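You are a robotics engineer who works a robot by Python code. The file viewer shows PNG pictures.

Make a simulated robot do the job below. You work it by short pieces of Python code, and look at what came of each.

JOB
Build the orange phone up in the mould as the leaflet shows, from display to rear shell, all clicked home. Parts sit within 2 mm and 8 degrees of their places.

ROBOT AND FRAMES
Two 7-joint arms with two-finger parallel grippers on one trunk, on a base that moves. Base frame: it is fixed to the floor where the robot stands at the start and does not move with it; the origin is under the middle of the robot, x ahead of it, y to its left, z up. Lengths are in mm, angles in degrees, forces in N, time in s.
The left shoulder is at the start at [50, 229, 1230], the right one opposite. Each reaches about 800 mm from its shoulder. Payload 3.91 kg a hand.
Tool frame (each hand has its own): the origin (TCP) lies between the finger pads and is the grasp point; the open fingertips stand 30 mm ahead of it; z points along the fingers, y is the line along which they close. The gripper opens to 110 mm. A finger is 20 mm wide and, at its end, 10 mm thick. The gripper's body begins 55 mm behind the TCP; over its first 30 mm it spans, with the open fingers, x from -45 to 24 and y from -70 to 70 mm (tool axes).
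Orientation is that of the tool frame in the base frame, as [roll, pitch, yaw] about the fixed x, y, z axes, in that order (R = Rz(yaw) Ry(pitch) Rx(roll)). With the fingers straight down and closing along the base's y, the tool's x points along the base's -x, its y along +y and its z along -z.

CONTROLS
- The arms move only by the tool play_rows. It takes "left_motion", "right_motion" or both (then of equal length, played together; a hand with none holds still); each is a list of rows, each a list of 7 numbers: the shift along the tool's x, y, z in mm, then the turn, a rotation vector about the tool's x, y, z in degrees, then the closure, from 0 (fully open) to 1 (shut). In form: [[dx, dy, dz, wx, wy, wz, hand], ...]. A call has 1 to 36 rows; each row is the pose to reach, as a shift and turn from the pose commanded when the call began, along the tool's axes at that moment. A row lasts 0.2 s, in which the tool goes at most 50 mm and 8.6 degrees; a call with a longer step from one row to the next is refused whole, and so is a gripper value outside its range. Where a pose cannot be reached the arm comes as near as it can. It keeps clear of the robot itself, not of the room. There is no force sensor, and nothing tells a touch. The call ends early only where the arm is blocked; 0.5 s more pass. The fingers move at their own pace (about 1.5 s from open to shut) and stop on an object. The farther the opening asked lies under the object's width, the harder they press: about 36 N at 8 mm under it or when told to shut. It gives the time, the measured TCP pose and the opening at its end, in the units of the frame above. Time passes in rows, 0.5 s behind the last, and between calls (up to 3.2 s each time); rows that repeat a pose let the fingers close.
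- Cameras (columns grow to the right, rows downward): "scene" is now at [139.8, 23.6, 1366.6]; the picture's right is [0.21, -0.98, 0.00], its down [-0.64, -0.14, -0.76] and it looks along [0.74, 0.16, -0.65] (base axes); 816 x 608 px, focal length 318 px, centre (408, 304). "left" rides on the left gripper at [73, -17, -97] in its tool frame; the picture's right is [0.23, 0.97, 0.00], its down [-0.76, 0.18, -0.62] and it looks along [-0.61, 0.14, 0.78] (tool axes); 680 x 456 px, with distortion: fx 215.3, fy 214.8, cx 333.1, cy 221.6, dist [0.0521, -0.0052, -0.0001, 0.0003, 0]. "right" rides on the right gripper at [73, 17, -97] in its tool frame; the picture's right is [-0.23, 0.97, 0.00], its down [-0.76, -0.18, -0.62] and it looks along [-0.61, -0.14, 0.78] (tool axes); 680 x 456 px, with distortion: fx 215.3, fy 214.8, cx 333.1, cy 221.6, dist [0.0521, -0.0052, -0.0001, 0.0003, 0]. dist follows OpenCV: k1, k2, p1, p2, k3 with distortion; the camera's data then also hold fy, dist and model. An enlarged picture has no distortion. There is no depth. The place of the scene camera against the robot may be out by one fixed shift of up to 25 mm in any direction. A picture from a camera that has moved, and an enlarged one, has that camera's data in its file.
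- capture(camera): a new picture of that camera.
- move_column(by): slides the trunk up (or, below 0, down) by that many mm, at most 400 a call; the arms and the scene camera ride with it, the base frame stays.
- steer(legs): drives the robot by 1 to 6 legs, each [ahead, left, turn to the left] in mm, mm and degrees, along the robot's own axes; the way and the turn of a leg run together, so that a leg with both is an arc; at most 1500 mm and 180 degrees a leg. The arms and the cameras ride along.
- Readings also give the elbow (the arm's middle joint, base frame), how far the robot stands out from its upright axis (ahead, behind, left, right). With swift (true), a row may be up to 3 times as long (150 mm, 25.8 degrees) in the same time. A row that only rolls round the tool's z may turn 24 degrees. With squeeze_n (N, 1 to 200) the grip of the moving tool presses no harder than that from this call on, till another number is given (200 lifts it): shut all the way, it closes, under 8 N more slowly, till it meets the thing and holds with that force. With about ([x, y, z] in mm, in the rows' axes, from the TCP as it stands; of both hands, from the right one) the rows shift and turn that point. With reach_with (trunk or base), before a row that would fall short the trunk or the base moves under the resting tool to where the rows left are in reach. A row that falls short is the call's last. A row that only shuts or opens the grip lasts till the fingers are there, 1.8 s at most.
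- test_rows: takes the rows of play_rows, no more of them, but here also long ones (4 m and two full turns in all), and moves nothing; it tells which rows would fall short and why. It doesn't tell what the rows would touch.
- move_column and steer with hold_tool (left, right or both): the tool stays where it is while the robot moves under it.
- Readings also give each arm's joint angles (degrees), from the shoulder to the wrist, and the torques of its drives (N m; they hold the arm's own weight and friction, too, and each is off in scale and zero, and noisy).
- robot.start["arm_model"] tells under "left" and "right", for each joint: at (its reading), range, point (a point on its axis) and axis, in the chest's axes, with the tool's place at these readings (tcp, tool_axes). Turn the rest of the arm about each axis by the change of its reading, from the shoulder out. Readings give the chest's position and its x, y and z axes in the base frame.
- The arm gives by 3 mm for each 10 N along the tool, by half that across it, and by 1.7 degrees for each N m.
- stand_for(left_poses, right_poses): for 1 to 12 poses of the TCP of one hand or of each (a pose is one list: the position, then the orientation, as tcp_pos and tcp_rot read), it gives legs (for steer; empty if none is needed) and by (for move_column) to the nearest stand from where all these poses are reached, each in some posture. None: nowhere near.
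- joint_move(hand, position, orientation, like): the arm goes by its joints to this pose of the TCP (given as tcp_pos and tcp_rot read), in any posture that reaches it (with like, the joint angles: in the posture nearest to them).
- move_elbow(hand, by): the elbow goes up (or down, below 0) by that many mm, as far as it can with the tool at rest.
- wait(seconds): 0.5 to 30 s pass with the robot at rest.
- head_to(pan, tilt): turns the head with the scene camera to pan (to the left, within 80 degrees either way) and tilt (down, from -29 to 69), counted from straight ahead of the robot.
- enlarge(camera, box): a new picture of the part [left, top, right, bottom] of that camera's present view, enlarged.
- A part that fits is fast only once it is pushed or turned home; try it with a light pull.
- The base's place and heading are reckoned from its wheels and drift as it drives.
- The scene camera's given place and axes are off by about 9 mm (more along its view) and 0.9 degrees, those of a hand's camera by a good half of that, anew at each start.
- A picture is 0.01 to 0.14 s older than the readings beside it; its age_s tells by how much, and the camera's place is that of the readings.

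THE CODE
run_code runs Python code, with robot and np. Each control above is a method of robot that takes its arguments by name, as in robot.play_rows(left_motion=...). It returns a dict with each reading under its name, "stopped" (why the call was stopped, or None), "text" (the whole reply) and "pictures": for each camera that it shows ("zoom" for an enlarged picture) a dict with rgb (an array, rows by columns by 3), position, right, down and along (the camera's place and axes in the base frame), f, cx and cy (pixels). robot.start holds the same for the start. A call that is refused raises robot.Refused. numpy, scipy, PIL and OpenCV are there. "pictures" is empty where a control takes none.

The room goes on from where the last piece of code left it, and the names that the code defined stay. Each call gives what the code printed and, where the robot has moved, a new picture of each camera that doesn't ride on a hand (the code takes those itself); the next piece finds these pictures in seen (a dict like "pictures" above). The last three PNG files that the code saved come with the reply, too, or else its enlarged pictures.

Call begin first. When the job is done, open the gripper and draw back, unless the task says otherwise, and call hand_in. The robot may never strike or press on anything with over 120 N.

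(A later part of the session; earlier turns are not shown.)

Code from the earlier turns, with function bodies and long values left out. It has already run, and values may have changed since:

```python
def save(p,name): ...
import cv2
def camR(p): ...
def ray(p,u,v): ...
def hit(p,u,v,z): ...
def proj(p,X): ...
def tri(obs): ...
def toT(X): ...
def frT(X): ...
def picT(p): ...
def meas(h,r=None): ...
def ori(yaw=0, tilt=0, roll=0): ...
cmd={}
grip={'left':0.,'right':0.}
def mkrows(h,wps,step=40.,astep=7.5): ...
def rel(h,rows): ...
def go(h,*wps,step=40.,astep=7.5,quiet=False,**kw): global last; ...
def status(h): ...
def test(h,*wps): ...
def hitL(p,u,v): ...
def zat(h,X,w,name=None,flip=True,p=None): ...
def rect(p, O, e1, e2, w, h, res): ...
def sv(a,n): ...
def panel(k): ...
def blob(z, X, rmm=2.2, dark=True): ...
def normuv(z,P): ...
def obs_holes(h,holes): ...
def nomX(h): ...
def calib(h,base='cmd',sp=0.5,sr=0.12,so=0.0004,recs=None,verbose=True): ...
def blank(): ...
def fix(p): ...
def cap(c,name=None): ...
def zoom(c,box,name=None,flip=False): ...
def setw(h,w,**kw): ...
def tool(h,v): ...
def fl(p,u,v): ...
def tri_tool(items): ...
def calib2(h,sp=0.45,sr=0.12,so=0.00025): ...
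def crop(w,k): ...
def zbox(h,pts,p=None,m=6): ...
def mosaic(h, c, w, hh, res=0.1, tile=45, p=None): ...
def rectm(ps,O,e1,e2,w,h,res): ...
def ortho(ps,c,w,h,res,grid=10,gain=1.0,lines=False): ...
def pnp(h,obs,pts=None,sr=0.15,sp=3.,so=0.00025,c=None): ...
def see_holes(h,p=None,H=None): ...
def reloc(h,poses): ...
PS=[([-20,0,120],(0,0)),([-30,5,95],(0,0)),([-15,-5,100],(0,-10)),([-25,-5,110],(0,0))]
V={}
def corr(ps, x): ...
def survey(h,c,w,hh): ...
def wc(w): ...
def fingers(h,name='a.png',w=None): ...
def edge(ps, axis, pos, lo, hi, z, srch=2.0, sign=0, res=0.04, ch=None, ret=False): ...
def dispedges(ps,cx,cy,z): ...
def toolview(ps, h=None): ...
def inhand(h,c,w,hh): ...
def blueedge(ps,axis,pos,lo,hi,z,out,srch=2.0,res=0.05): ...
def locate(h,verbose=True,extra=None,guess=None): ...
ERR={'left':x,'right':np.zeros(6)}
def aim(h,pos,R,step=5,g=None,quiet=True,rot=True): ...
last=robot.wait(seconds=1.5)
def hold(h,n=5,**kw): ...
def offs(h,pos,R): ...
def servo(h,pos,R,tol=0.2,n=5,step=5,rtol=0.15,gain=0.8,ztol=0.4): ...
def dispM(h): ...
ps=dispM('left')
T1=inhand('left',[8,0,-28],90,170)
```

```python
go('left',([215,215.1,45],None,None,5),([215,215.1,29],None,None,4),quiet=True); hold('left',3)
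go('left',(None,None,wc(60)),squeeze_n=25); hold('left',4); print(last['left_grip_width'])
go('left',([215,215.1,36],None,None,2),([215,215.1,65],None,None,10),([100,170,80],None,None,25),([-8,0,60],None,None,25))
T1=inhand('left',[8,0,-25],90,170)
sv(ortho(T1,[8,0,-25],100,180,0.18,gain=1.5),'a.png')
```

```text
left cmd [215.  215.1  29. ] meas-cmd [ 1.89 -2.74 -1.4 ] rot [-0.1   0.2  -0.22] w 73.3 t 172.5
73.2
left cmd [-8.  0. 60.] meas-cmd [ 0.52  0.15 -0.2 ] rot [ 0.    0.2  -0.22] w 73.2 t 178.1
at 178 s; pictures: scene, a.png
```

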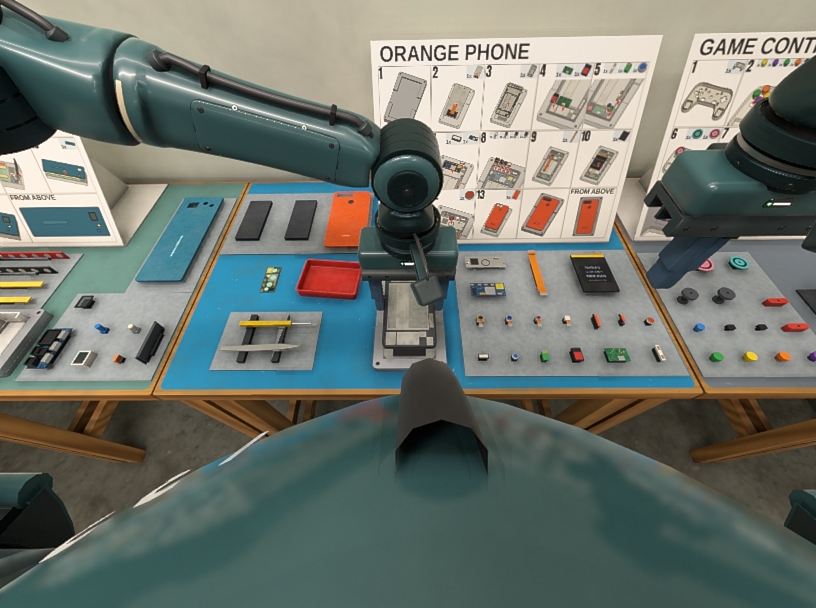

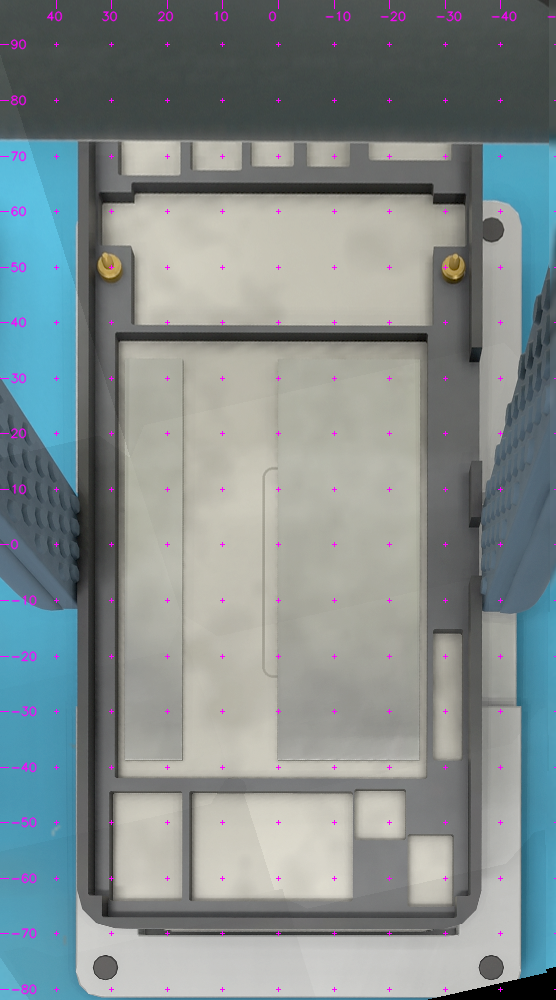

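```python
def fedges(T,z):
    L1=edge(T,'y',36.3,-55,-35,z,1.5,1);L2=edge(T,'y',36.2,40,60,z,1.5,1);R1=edge(T,'y',-36.5,-55,-35,z,1.5,-1);R2=edge(T,'y',-36.7,36,50,z,1.5,-1)
    N=edge(T,'x',-69,-20,20,z,0.9,-1)
    print('L',L1,L2,'R',R1,R2,'N',N,'w',L1-R1,L2-R2,'c',(L1+R1)/2,(L2+R2)/2); return L1,L2,R1,R2,N
fedges(T1,-25); fedges(T1,-25.5)
print([edge(V['f4'],'x',146,200,230,4,2,-1),edge(V['f4'],'x',300.5,200,230,4,2,1),edge(V['f4'],'y',252,160,190,4,2,1),edge(V['f4'],'y',178.4,160,190,4,2,-1),edge(V['f4'],'y',252,255,285,4,2,1),edge(V['f4'],'y',178.4,255,285,4,2,-1)])
sv(ortho(T1,[-62,0,-25.5],84,24,0.07,gain=1.5,grid=5),'a.png')
```

```text
L 36.221245900706656 36.13063249048118 R -36.574682532913556 -36.74030357365129 N -69.10553091520836 w 72.79592843362022 72.87093606413248 c -0.17671831610345023 -0.304835541585053
L 36.433542389682216 36.34199761133227 R -36.66219547534962 -36.82781470377067 N -69.09842541417596 w 73.09573786503184 73.16981231510294 c -0.1143265428337017 -0.24290854621920133
[np.float64(147.84858117318282), np.float64(300.45143467289006), np.float64(251.64573801102324), np.float64(178.4349231145732), np.float64(251.61898624828052), np.float64(178.30591449984942)]
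at 178 s; pictures: a.png
```

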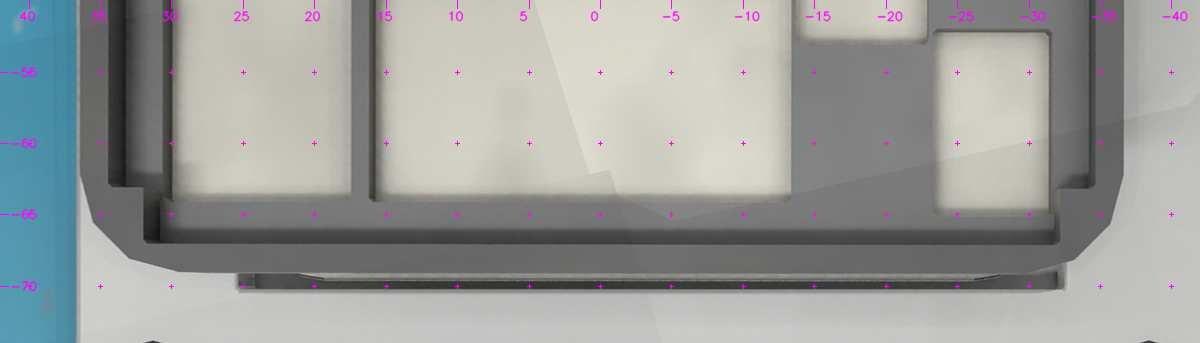

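```python
ERR['left']=np.array([0,0.2,0.3,0,0,0.])
aim('left',[-8.3,0.18,36],ori(0.08),step=6); aim('left',[-8.3,0.18,33.5],ori(0.08),step=0.7)
ERR['left']=locate('left'); print(offs('left',np.array([-8.3,0.18,33.5]),ori(0.08)))
ERR['left'][5]*=0.5
aim('left',[-8.3,0.18,31],ori(0.08),step=0.6); x=locate('left'); T1=inhand('left',[8,0,-25],90,170); fedges(T1,-25.5)
blank()
```

```text
left holes [0] edges 9 err [ 0.2   0.31  0.22  0.03  0.08 -0.05] sd [0.13 0.19 0.13 0.2  0.13 0.07] cost 0.8 -> tcp [-8.1   0.29 33.42]
(array([ 0.2 ,  0.11, -0.08]), array([ 0.03,  0.08, -0.05]))
left holes [0] edges 9 err [ 0.59  0.44  1.21  0.02  0.03 -0.02] sd [0.12 0.18 0.12 0.2  0.12 0.06] cost 0.6 -> tcp [-7.91  0.31 31.99]
L 36.425161966199234 36.36287507944903 R -36.660195403847 -36.86049007602776 N -69.25604076104693 w 73.08535737004624 73.22336515547678 c -0.11751671882388237 -0.24880749828936288
at 182 s; pictures: scene, n.png
```

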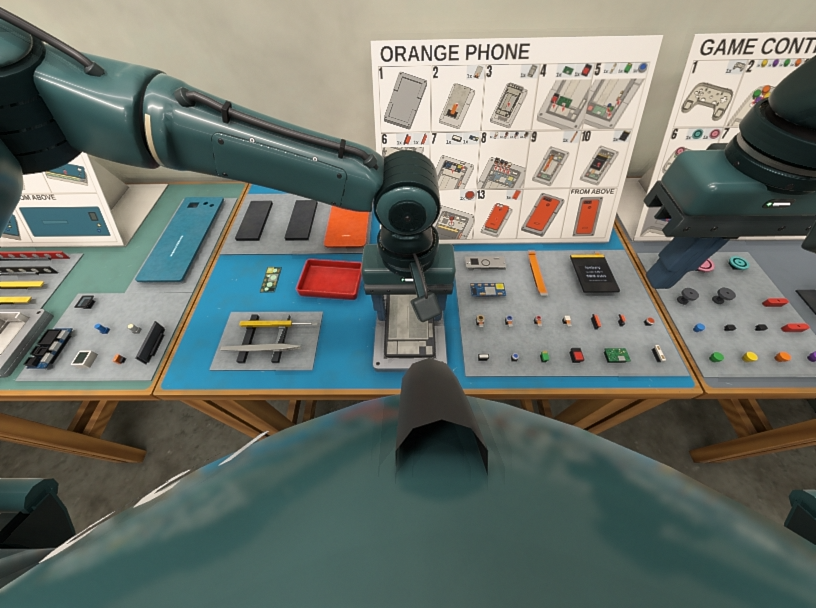

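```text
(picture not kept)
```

```python
ERR['left']=np.array([0.7,0.4,0.3,0,0,0.])
aim('left',[-8.3,0.18,31.5],ori(0.08),step=0.6); aim('left',[-8.3,0.18,30],ori(0.08),step=0.5); x=locate('left'); T1=inhand('left',[8,0,-25],90,170); fedges(T1,-25.5); print(last['left_joint torques'])
ps=corr(mosaic('left',[0,0,0],110,190),x); sv(ortho(ps,[-10,0,cmd['left'][0][2]+x[2]-25.6],110,180,0.2),'a.png')
```

```text
left holes [0] edges 9 err [ 0.15  0.5   0.08  0.03  0.1  -0.03] sd [0.12 0.18 0.12 0.2  0.13 0.07] cost 0.8 -> tcp [-8.85  0.28 29.78]
L 36.41558925678034 36.365603406904256 R -36.919716183026736 -36.89171648251713 N -69.4606025016973 w 73.33530543980709 73.25731988942138 c -0.2520634631231964 -0.26305653780643823
[12.51, 0.71, 5.31, 0.28, 0.1, 0.02, 0.16]
at 183 s; pictures: scene, a.png
```

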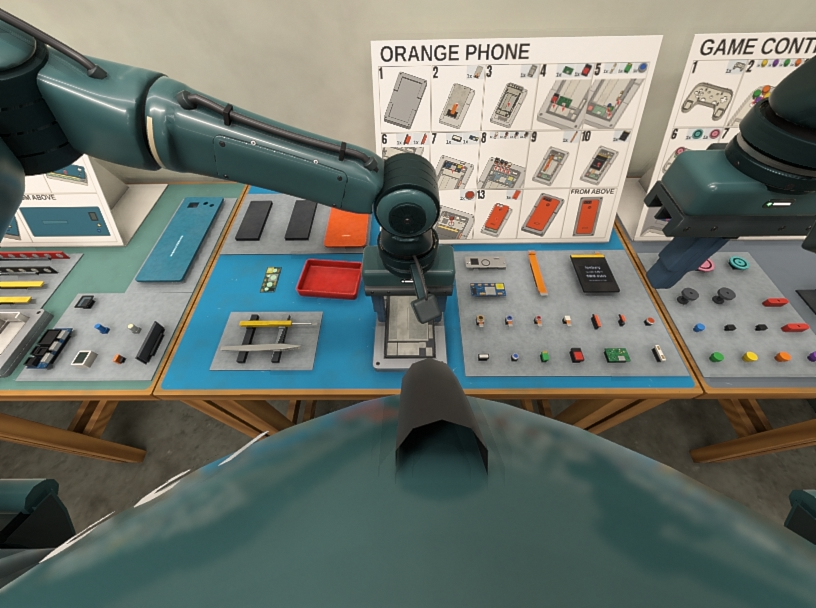

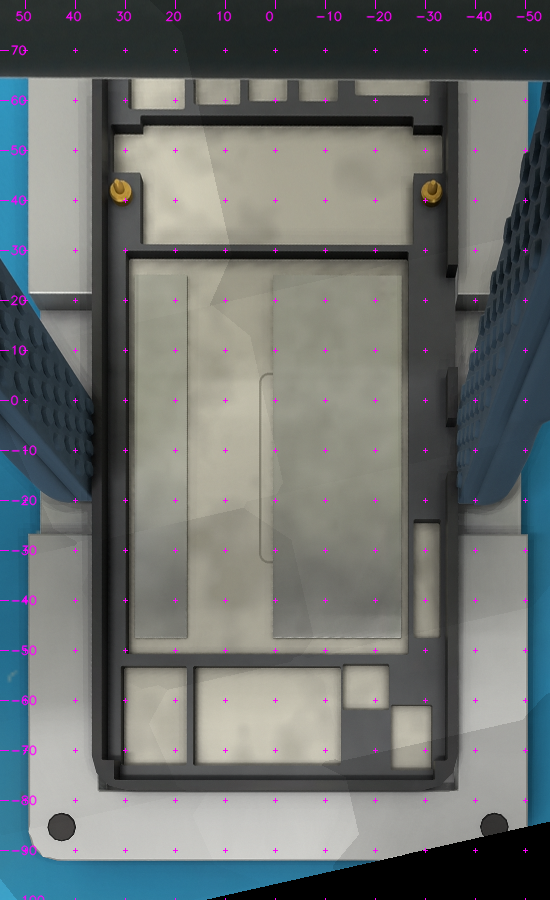

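```python
ERR['left']=np.array([0.3,0.4,0.0,0,0,0.])
def inner(T,z=-30.5):
    return np.array([edge(T,'x',36.5,-20,20,-25.5,2,-1),edge(T,'x',-41.7,-20,20,-25.5,1.5,1),edge(T,'y',17.2,-30,20,-25.5,1,1)])
print(inner(T1))
for zz in (28.5,27.5,26.5,25.5,24.5,23.5):
    aim('left',[-8.3,0.18,zz],ori(0.08),step=0.5); x=locate('left',verbose=False); print(zz,cmd['left'][0]+x[:3],x[3:],last['left_joint torques'])
T1=inhand('left',[8,0,-25],90,170); print(inner(T1)); blank()
```

```text
[ 37.09 -41.59  17.44]
28.5 [-8.83  0.27 29.75] [ 0.02  0.13 -0.02] [11.84, 0.32, 5.08, -0.25, 0.1, -0.02, 0.07]
27.5 [-8.83  0.26 29.71] [ 0.03  0.13 -0.01] [11.17, 0.19, 4.64, -0.29, 0.1, 0.05, 0.06]
26.5 [-8.84  0.3  29.77] [0.01 0.03 0.03] [10.7, -0.06, 3.93, 0.08, -0.13, 0.21, 0.17]
25.5 [-8.49  0.1  29.81] [0.   0.03 0.01] [10.17, 0.08, 3.64, 0.07, 0.05, 0.17, 0.07]
24.5 [-8.52  0.06 29.75] [ 0.    0.02 -0.01] [8.79, -0.26, 3.15, -0.21, -0.01, 0.31, 0.06]
23.5 [-8.5   0.06 29.72] [0.   0.02 0.01] [8.28, -0.49, 2.66, -0.15, -0.12, 0.41, 0.09]
[ 37.07 -41.59  17.45]
at 186 s; pictures: scene, n.png
```

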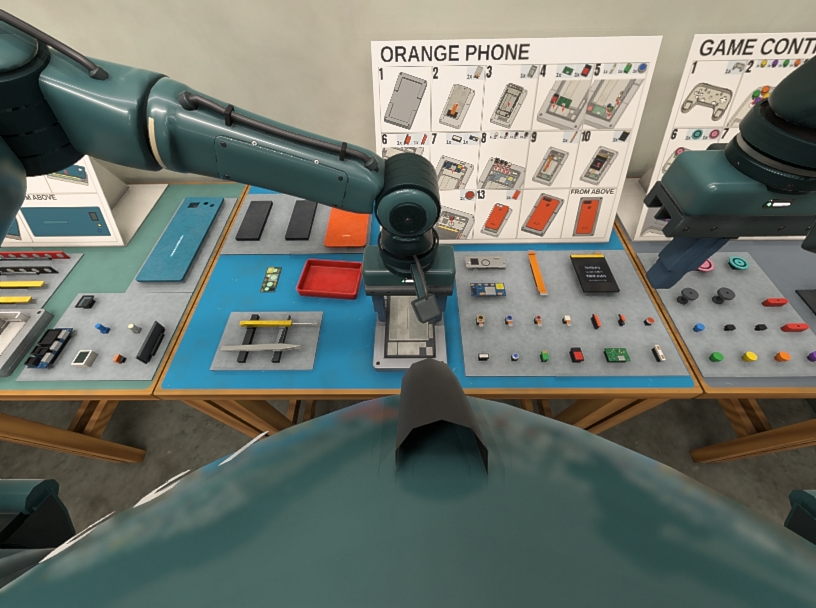

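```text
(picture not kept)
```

```python
aim('left',[-8.2,0.2,29.7],ori(0.08),step=1)
OBS=([10,-150,50],ori(50,35))
print(test('right',([-10,-220,120],ori(25,15)),OBS))
go('right',([-10,-220,120],ori(25,15),0.),OBS); hold('right')
def side(name=None):
    x=locate('right'); ps=corr(mosaic('right',[0,-37,2],20,150),x)
    return rectm(ps,[0,-36.6,2],[1,0,0],[0,0,-1],110,22,0.08)
i1=side()
aim('left',[-8.2,0.2,34.7],ori(0.08),step=0.7); locate('left'); print(last['left_joint torques'])
i2=side()
sv(np.vstack([i1,i2]),'a.png')
```

```text
every row is in reach
right cmd [  10. -150.   50.] meas-cmd [-0.12 -0.01 -1.4 ] rot [-0.11 -0.13  0.17] w 109.9 t 190.1
right holes [0, 1, 2] edges 6 err [-0.29  0.72  0.49 -0.01 -0.06  0.07] sd [0.11 0.08 0.06 0.02 0.02 0.03] cost 0.5 -> tcp [   9.71 -149.28   50.49]
left holes [0] edges 9 err [-0.16 -0.25 -0.6   0.01  0.11 -0.05] sd [0.14 0.19 0.13 0.19 0.14 0.07] cost 0.6 -> tcp [-8.66 -0.45 34.1 ]
[13.52, 0.53, 5.98, -0.4, 0.1, -0.07, 0.16]
right holes [0, 1, 2] edges 4 err [-0.31  0.81  0.43 -0.01 -0.06  0.08] sd [0.15 0.08 0.07 0.02 0.02 0.05] cost 0.7 -> tcp [   9.69 -149.19   50.43]
at 193 s; pictures: scene, a.png
```

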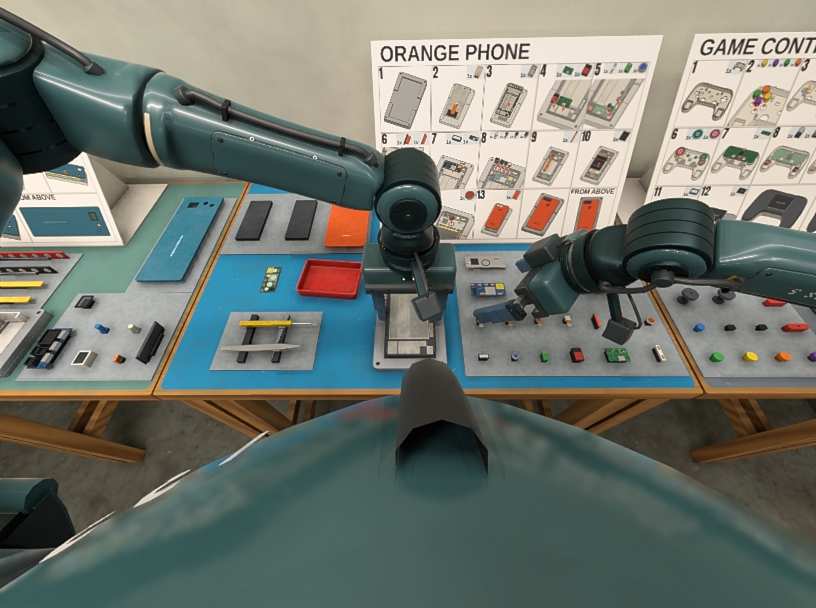

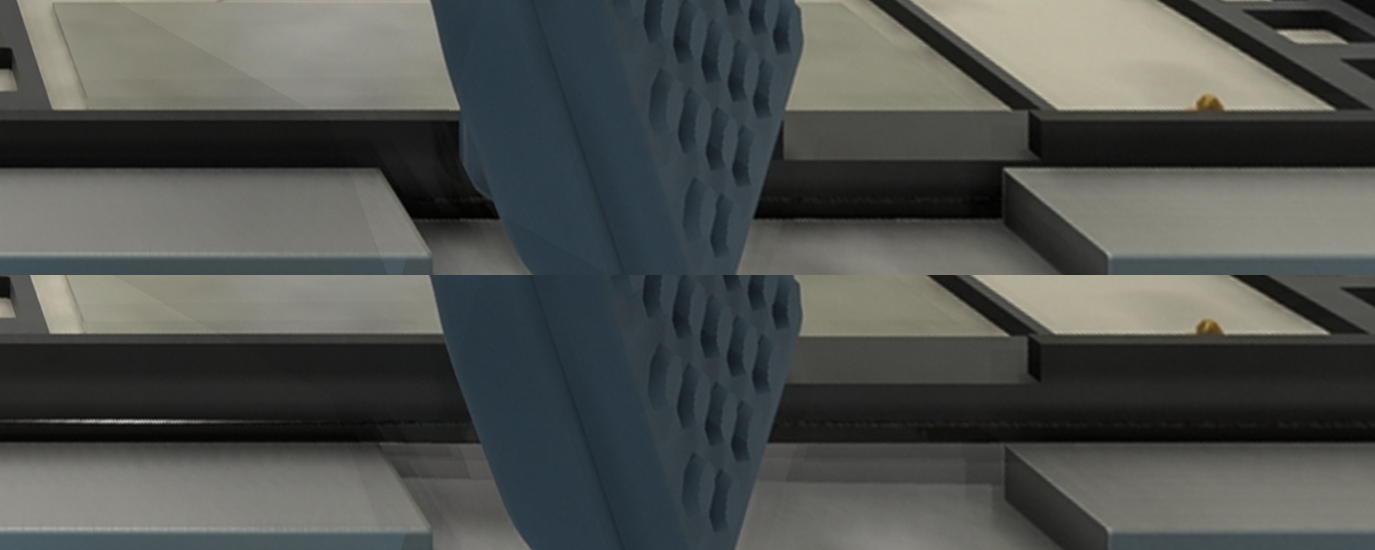

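```python
ERR['left']=np.array([0.2,0.2,0.0,0,0,0.])
aim('left',[-8.4,0.18,29.7],ori(0.08),step=0.6); x=locate('left')
aim('left',[-8.4,0.18,28.0],ori(0.08),step=0.6); x=locate('left')
aim('left',[-8.4,0.18,29.5],ori(0.08),step=0.6)
go('left',(None,None,wc(90)),quiet=True)
go('left',([-8,0,45],ori(0),None,6),([-8,0,80],None,0.,15),([-20,230,150],),quiet=True)
go('right',([0,-120,90],ori(20,10)),([15,-15,55],ori(0,0)),quiet=True); hold('right')
V['a1']=survey('right',[20,0,0],84,130)
go('right',([-35,-15,55],ori(0,0)),quiet=True); hold('right')
V['a2']=survey('right',[-20,0,0],84,130)
sv(ortho(V['a1'],[35,0,0.2],84,96,0.08,grid=5,gain=1.4),'a.png'); sv(ortho(V['a2'],[-35,0,0.2],84,96,0.08,grid=5,gain=1.4),'b.png')
```

```text
left holes [0] edges 9 err [ 0.21  0.08  0.52  0.03  0.11 -0.03] sd [0.13 0.18 0.13 0.2  0.13 0.07] cost 0.9 -> tcp [-8.39  0.06 30.22]
left holes [0] edges 9 err [ 0.23  0.05  1.75  0.02  0.11 -0.03] sd [0.12 0.18 0.13 0.2  0.13 0.07] cost 1.0 -> tcp [-8.37  0.03 29.75]
pnp [2, 3] [-0.15  0.47  1.09  0.   -0.    0.  ] 0.2
pnp [0, 1, 2, 3] [ 0.58  0.18  0.72  0.1  -0.08  0.14] 2.0
at 206 s; pictures: scene, a.png, b.png
```

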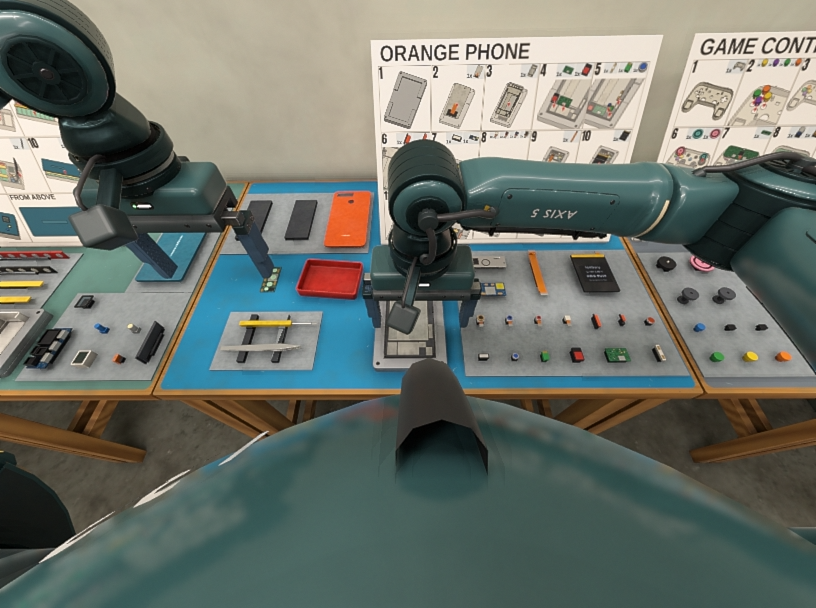

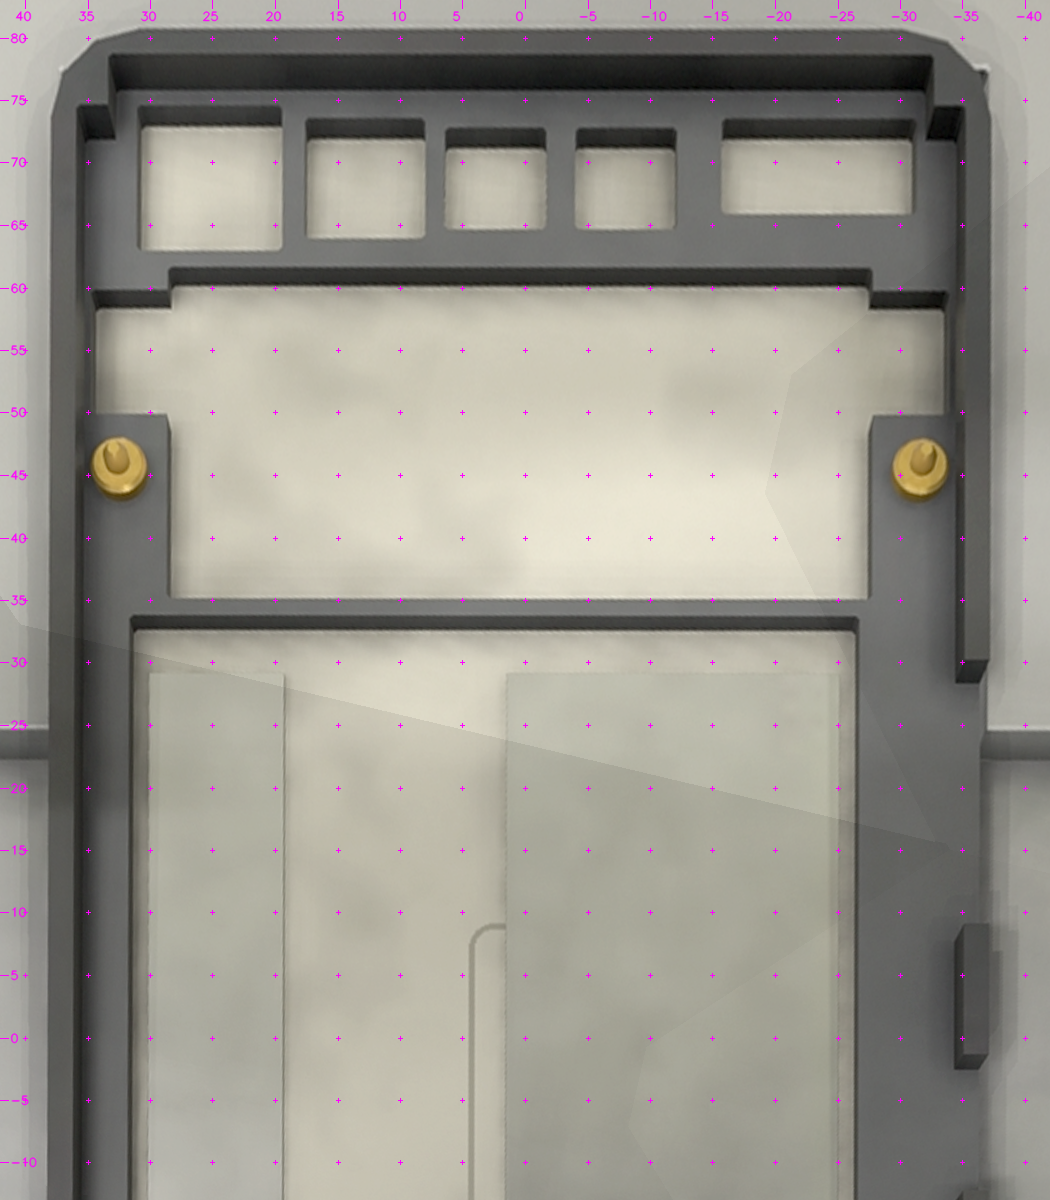

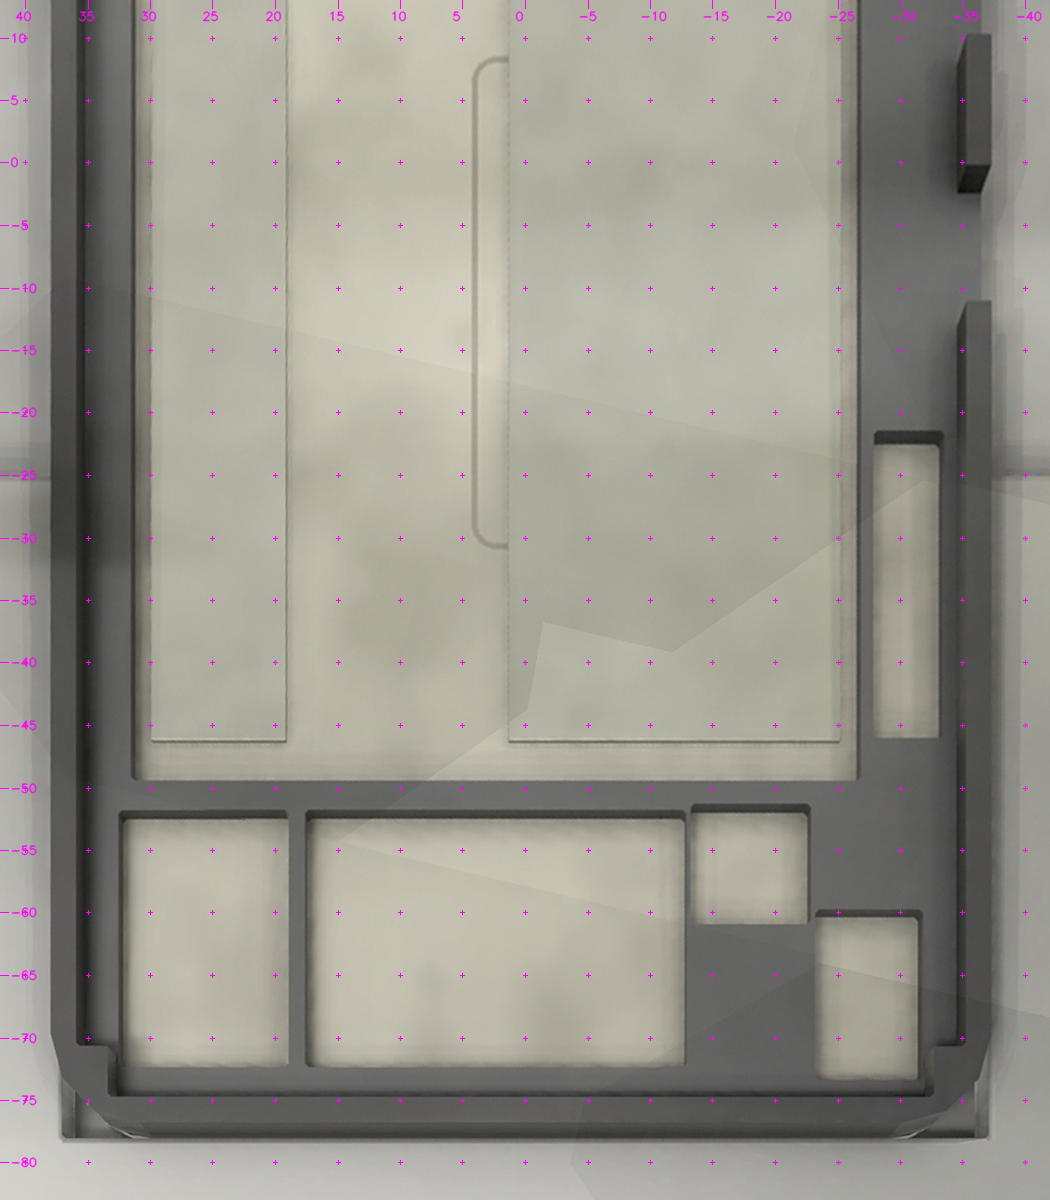

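```python
go('right',([10,-160,75],ori(0,0)),quiet=True); hold('right')
V['p1']=survey('right',[10,-150,0],170,200)
go('right',([10,-300,75],ori(0,0)),quiet=True); hold('right')
V['p2']=mosaic('right',[10,-300,0],170,200)
sv(ortho(V['p1'],[25,-175,0],170,220,0.18),'a.png'); sv(ortho(V['p2'],[25,-315,0],150,220,0.18),'b.png')
```

```text
pnp [3] [-0.44  0.77  0.46  0.01 -0.    0.03] 0.1
at 210 s; pictures: scene, a.png, b.png
```

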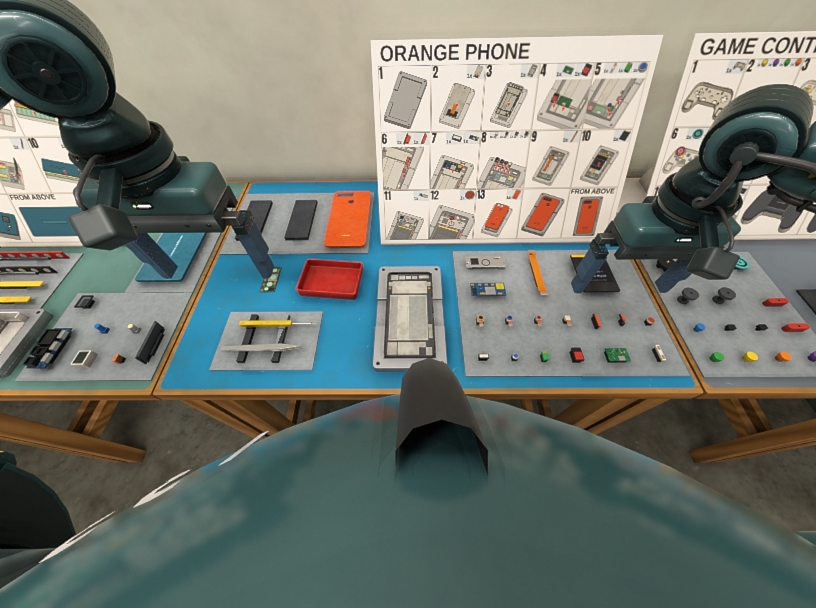

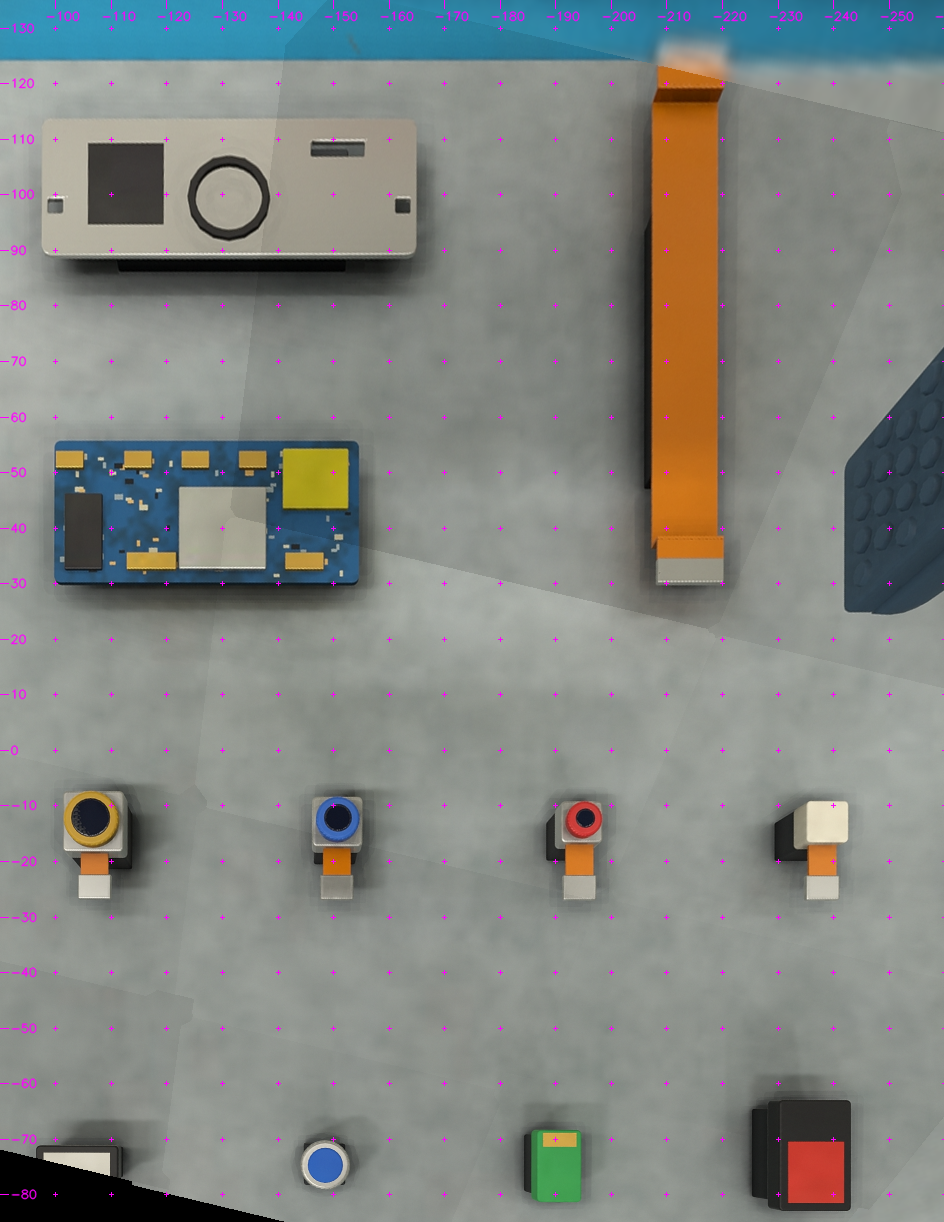

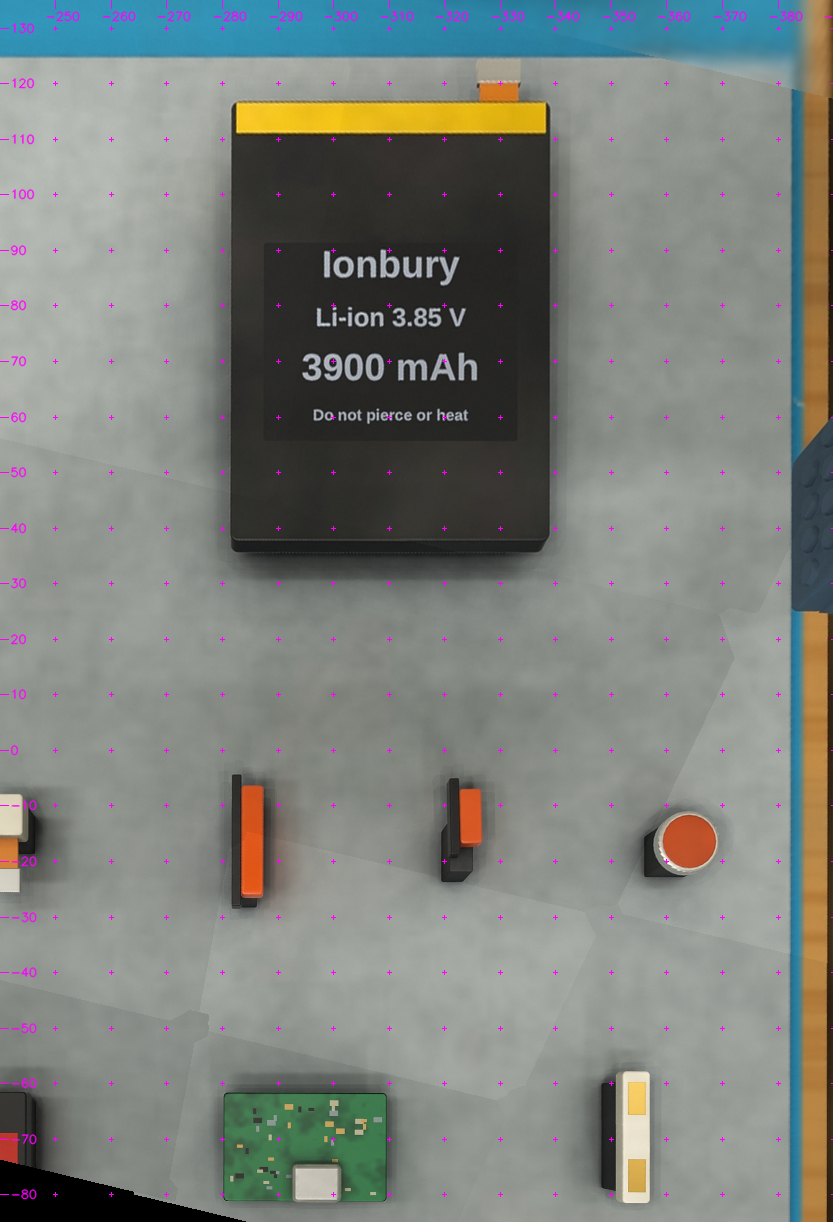

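```python
def vplane(ps,x,y,w,res=0.05,z0=-4,hh=20,axis='x'):
    im=rectm(ps,[x,y,z0],[0,-1,0] if axis=='x' else [1,0,0],[0,0,-1],w,hh,res); im=(255*(im/255.)**(1/1.5)).astype(np.uint8); H=im.shape[0]
    for z in range(int(z0-hh/2)+1,int(z0+hh/2)):
        v=int(round(H/2-(z-z0)/res)); cv2.line(im,(0,v),(6 if z%2 else 12,v),(255,0,255),1)
        if z%2==0: cv2.putText(im,str(z),(13,v+4),0,0.4,(255,0,255),1,cv2.LINE_AA)
    return im
for q in ([-80,-150,45],[-80,-300,45]): print(test('right',(q,ori(0,35))))
go('right',([-40,-300,75],ori(0,15)),([-75,-315,42],ori(0,35))); hold('right')
V['s2']=mosaic('right',[-45,-315,-3],130,80)
go('right',([-75,-180,42],ori(0,35))); hold('right')
V['s1']=mosaic('right',[-45,-170,-3],170,80)
r1=np.hstack([vplane(V['s1'],-78,-105,22),vplane(V['s1'],-78.5,-148.5,16),vplane(V['s1'],-81.3,-190,16),vplane(V['s1'],-82.7,-236,20)])
r2=np.hstack([vplane(V['s1'],-18,-107,18.5),vplane(V['s1'],-17.4,-150.7,18.5),vplane(V['s1'],-16.6,-194,18.5),vplane(V['s1'],-16.6,-238,18.5)])
r3=np.hstack([vplane(V['s2'],-81,-295,36),vplane(V['s2'],-81.4,-354,14),vplane(V['s2'],-27,-285,12),vplane(V['s2'],-17.5,-323.5,12)])
sv(np.vstack([r1,r2,r3]),'a.png')
```

```text
right hand would fall short: row 1 (row 1: joint 4 at its end (1 is at the shoulder); short by 70.0 mm and 14.0 degrees; the last pose is in reach with the trunk moved by 100.0 mm; with reach_with the robot looks for a place from which the rows are in reach)
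right hand would fall short: row 1 (row 1: joint 4 at its end (1 is at the shoulder); short by 35.0 mm and 13.0 degrees; the last pose is in reach with the trunk moved by 100.0 mm; with reach_with the robot looks for a place from which the rows are in reach)
right cmd [ -75. -315.   42.] meas-cmd [25.25  9.13 22.6 ] rot [-0.11 13.8   0.13] w 109.9 t 211.3
right cmd [ -75. -180.   42.] meas-cmd [  28.47 -115.84   22.2 ] rot [-0.01 14.    0.08] w 109.9 t 213.1
at 214 s; pictures: scene, a.png
```

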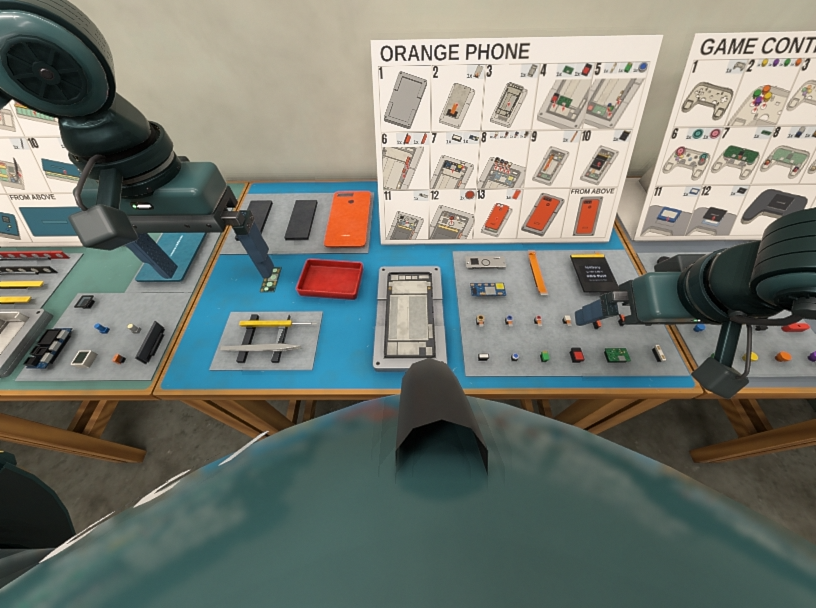

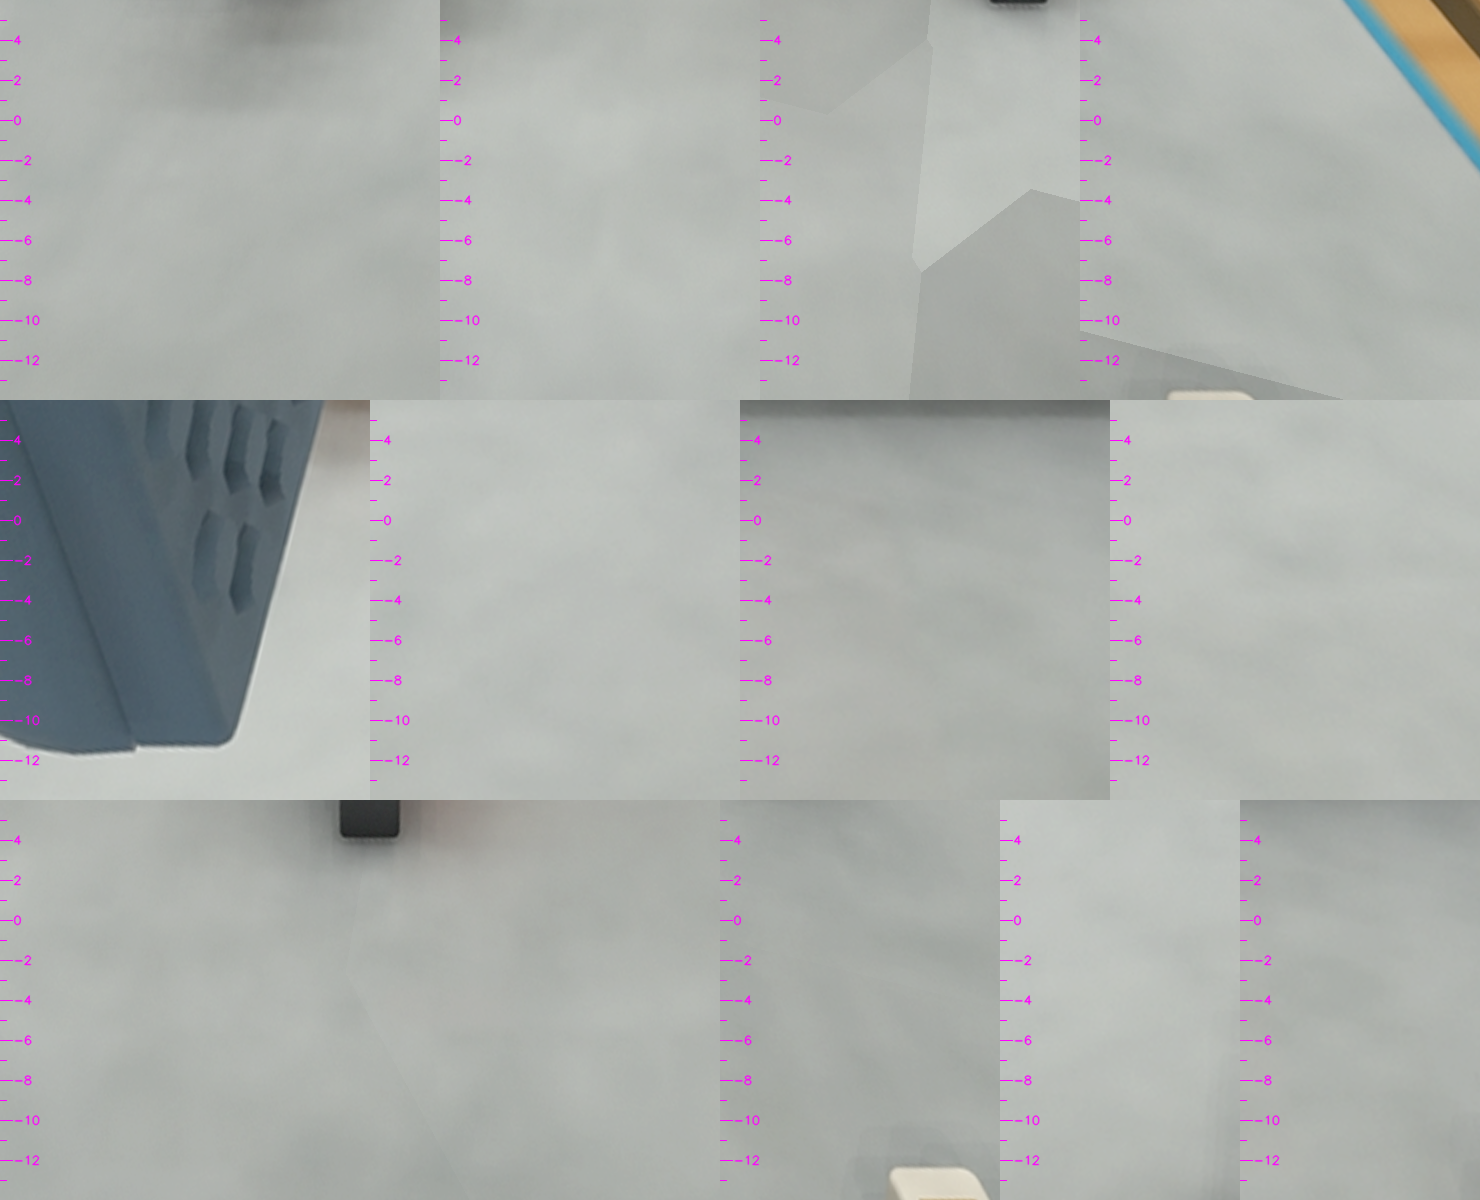

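```python
print(last['text'][:600])
def go(h,*wps,step=40.,astep=7.5,quiet=False,tol=10,**kw):
    global last
    rows=mkrows(h,wps,step,astep)
    while rows:
        ch,rows=rows[:36],rows[36:]
        rr=rel(h,ch); 
        if np.abs(np.array(rr)[:,:6]).max()>4:
            t=robot.test_rows(**{h+'_motion':rr})['text']
            if 'every row is in reach' not in t: raise RuntimeError(t)
        last=robot.play_rows(**{h+'_motion':rr},**kw)
        cmd[h]=[ch[-1][0],ch[-1][1]]; grip[h]=ch[-1][2]
        if last['stopped']: raise RuntimeError('STOPPED '+str(last['stopped'])+last['text'][:400])
        if np.linalg.norm(meas(h)[0]-cmd[h][0])>tol+3: status(h); raise RuntimeError('off '+last['text'][:400])
    if not quiet: status(h)
    return last
cmd['right']=list(meas('right')); print(cmd['right'])
go('right',(cmd['right'][0]+[50,0,50],),tol=60)
cmd['right']=list(meas('right'))
go('right',([0,-200,120],ori(0,0)))
reloc('right',PS); blank()
```

```text
time: 214.2
left_tcp_pos: [529.7, 339.0, 1015.1]
left_tcp_rot: [-179.9, -0.2, -157.5]
left_grip_width: 110.0
left_joint angles: [117.8, 60.8, -110.3, 123.8, 103.7, -86.4, 59.7]
left_joint torques: [9.47, -2.32, 5.35, -0.83, 0.07, 0.0, 0.11]
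left_elbow: [285.2, 504.2, 1219.5]
right_tcp_pos: [706.4, -158.2, 929.5]
right_tcp_rot: [180.0, 21.0, -157.2]
right_grip_width: 109.9
right_joint angles: [68.0, 83.7, -78.0, 143.8, -118.2, 76.2, -116.7]
right_joint torques: [5.4, 2.73, 5.52, 1.47, -0.2, -0.38, -0.11]
right_elbow: [587.9, -475.1, 1129.1]
right joints allow a turn about the tool's z of: [290.
[array([ -46.49, -295.75,   64.1 ]), array([[-0.93, -0.  ,  0.36],
       [-0.  ,  1.  ,  0.  ],
       [-0.36,  0.  , -0.93]])]
right cmd [   3.51 -295.75  114.1 ] meas-cmd [-0.14  1.78  0.7 ] rot [0. 0. 0.] w 109.9 t 215.2
right cmd [   0. -200.  120.] meas-cmd [ 0.01  0.03 -0.7 ] rot [-0.2   0.3  -0.12] w 109.9 t 216.2
right [0, 1, 2, 3] [-0.38  0.7  -0.16 -0.25  0.15  0.05] 0.1
right [0, 1, 2, 3] [-0.33 -0.11  0.6  -0.05  0.18  0.09] 0.1
right [0, 1, 2, 3] [-0.62 -0.02  0.5   0.52  0.03  0.22] 0.4
right [0, 1, 2, 3] [-0.29  0.17 -0.49  0.    0.01 -0.14] 0.0
shift [-0.57  0.31  0.08] [0.06 0.09 0.06]
at 220 s; pictures: scene, n.png
```

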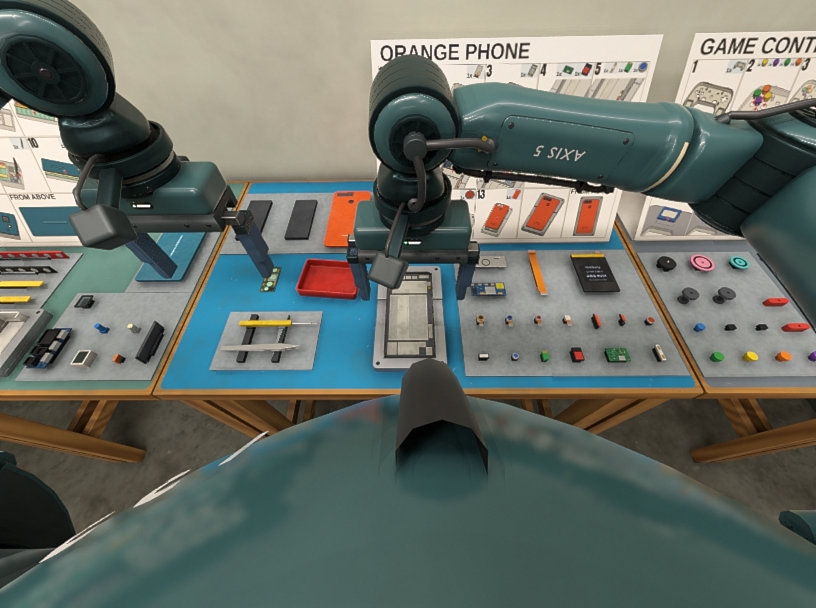

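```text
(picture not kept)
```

```python
go('right',([-10,-40,90],ori(-90,0)),([-35,-75,45],ori(-90,35))); hold('right')
V['s1']=mosaic('right',[-45,-170,-3],170,90)
go('right',([70,-75,45],ori(-90,35))); hold('right')
V['s3']=mosaic('right',[75,-160,-3],130,110)
go('right',([70,-190,45],ori(-90,35))); hold('right')
V['s4']=mosaic('right',[75,-280,-3],10,110)
go('right',([-35,-250,45],ori(-90,35))); hold('right')
V['s2']=mosaic('right',[-45,-320,-3],100,90)
def vy(ps,x,y,w,res=0.05,z0=-4,hh=20):
    im=rectm(ps,[x,y,z0],[1,0,0],[0,0,-1],w,hh,res)[:,::-1]; im=np.ascontiguousarray((255*(im/255.)**(1/1.5)).astype(np.uint8)); H=im.shape[0]
    for z in range(int(z0-hh/2)+1,int(z0+hh/2)):
        v=int(round(H/2-(z-z0)/res)); cv2.line(im,(0,v),(6 if z%2 else 12,v),(255,0,255),1)
        if z%2==0: cv2.putText(im,str(z),(13,v+4),0,0.4,(255,0,255),1,cv2.LINE_AA)
    return im
r1=np.hstack([vy(V['s1'],-74,-97,16),vy(V['s1'],-74.5,-144.5,16),vy(V['s1'],-75,-186.3,18),vy(V['s1'],-73,-229.8,24)])
r2=np.hstack([vy(V['s1'],-16,-102,24),vy(V['s1'],-16,-146.5,25),vy(V['s1'],-16,-190.7,25)])
r3=np.hstack([vy(V['s1'],-16,-234,24),vy(V['s2'],-71,-280.3,24),vy(V['s2'],-70,-351.5,26)])
sv(np.vstack([r1,r2,r3]),'a.png')
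```

```text
right cmd [-35. -75.  45.] meas-cmd [-0.23  0.58 -0.9 ] rot [ 0.1  -0.16 -0.31] w 109.9 t 224.8
right cmd [ 70. -75.  45.] meas-cmd [-0.15 -0.38 -0.1 ] rot [ 0.2  -0.   -0.32] w 109.9 t 227.0
right cmd [  70. -190.   45.] meas-cmd [-1.11  0.21 -1.  ] rot [ 0.2  -0.25 -0.15] w 109.9 t 229.2
right cmd [ -35. -250.   45.] meas-cmd [-1.76 -1.03 -0.9 ] rot [ 0.2  -0.33 -0.09] w 109.9 t 231.6
at 233 s; pictures: scene, a.png
```

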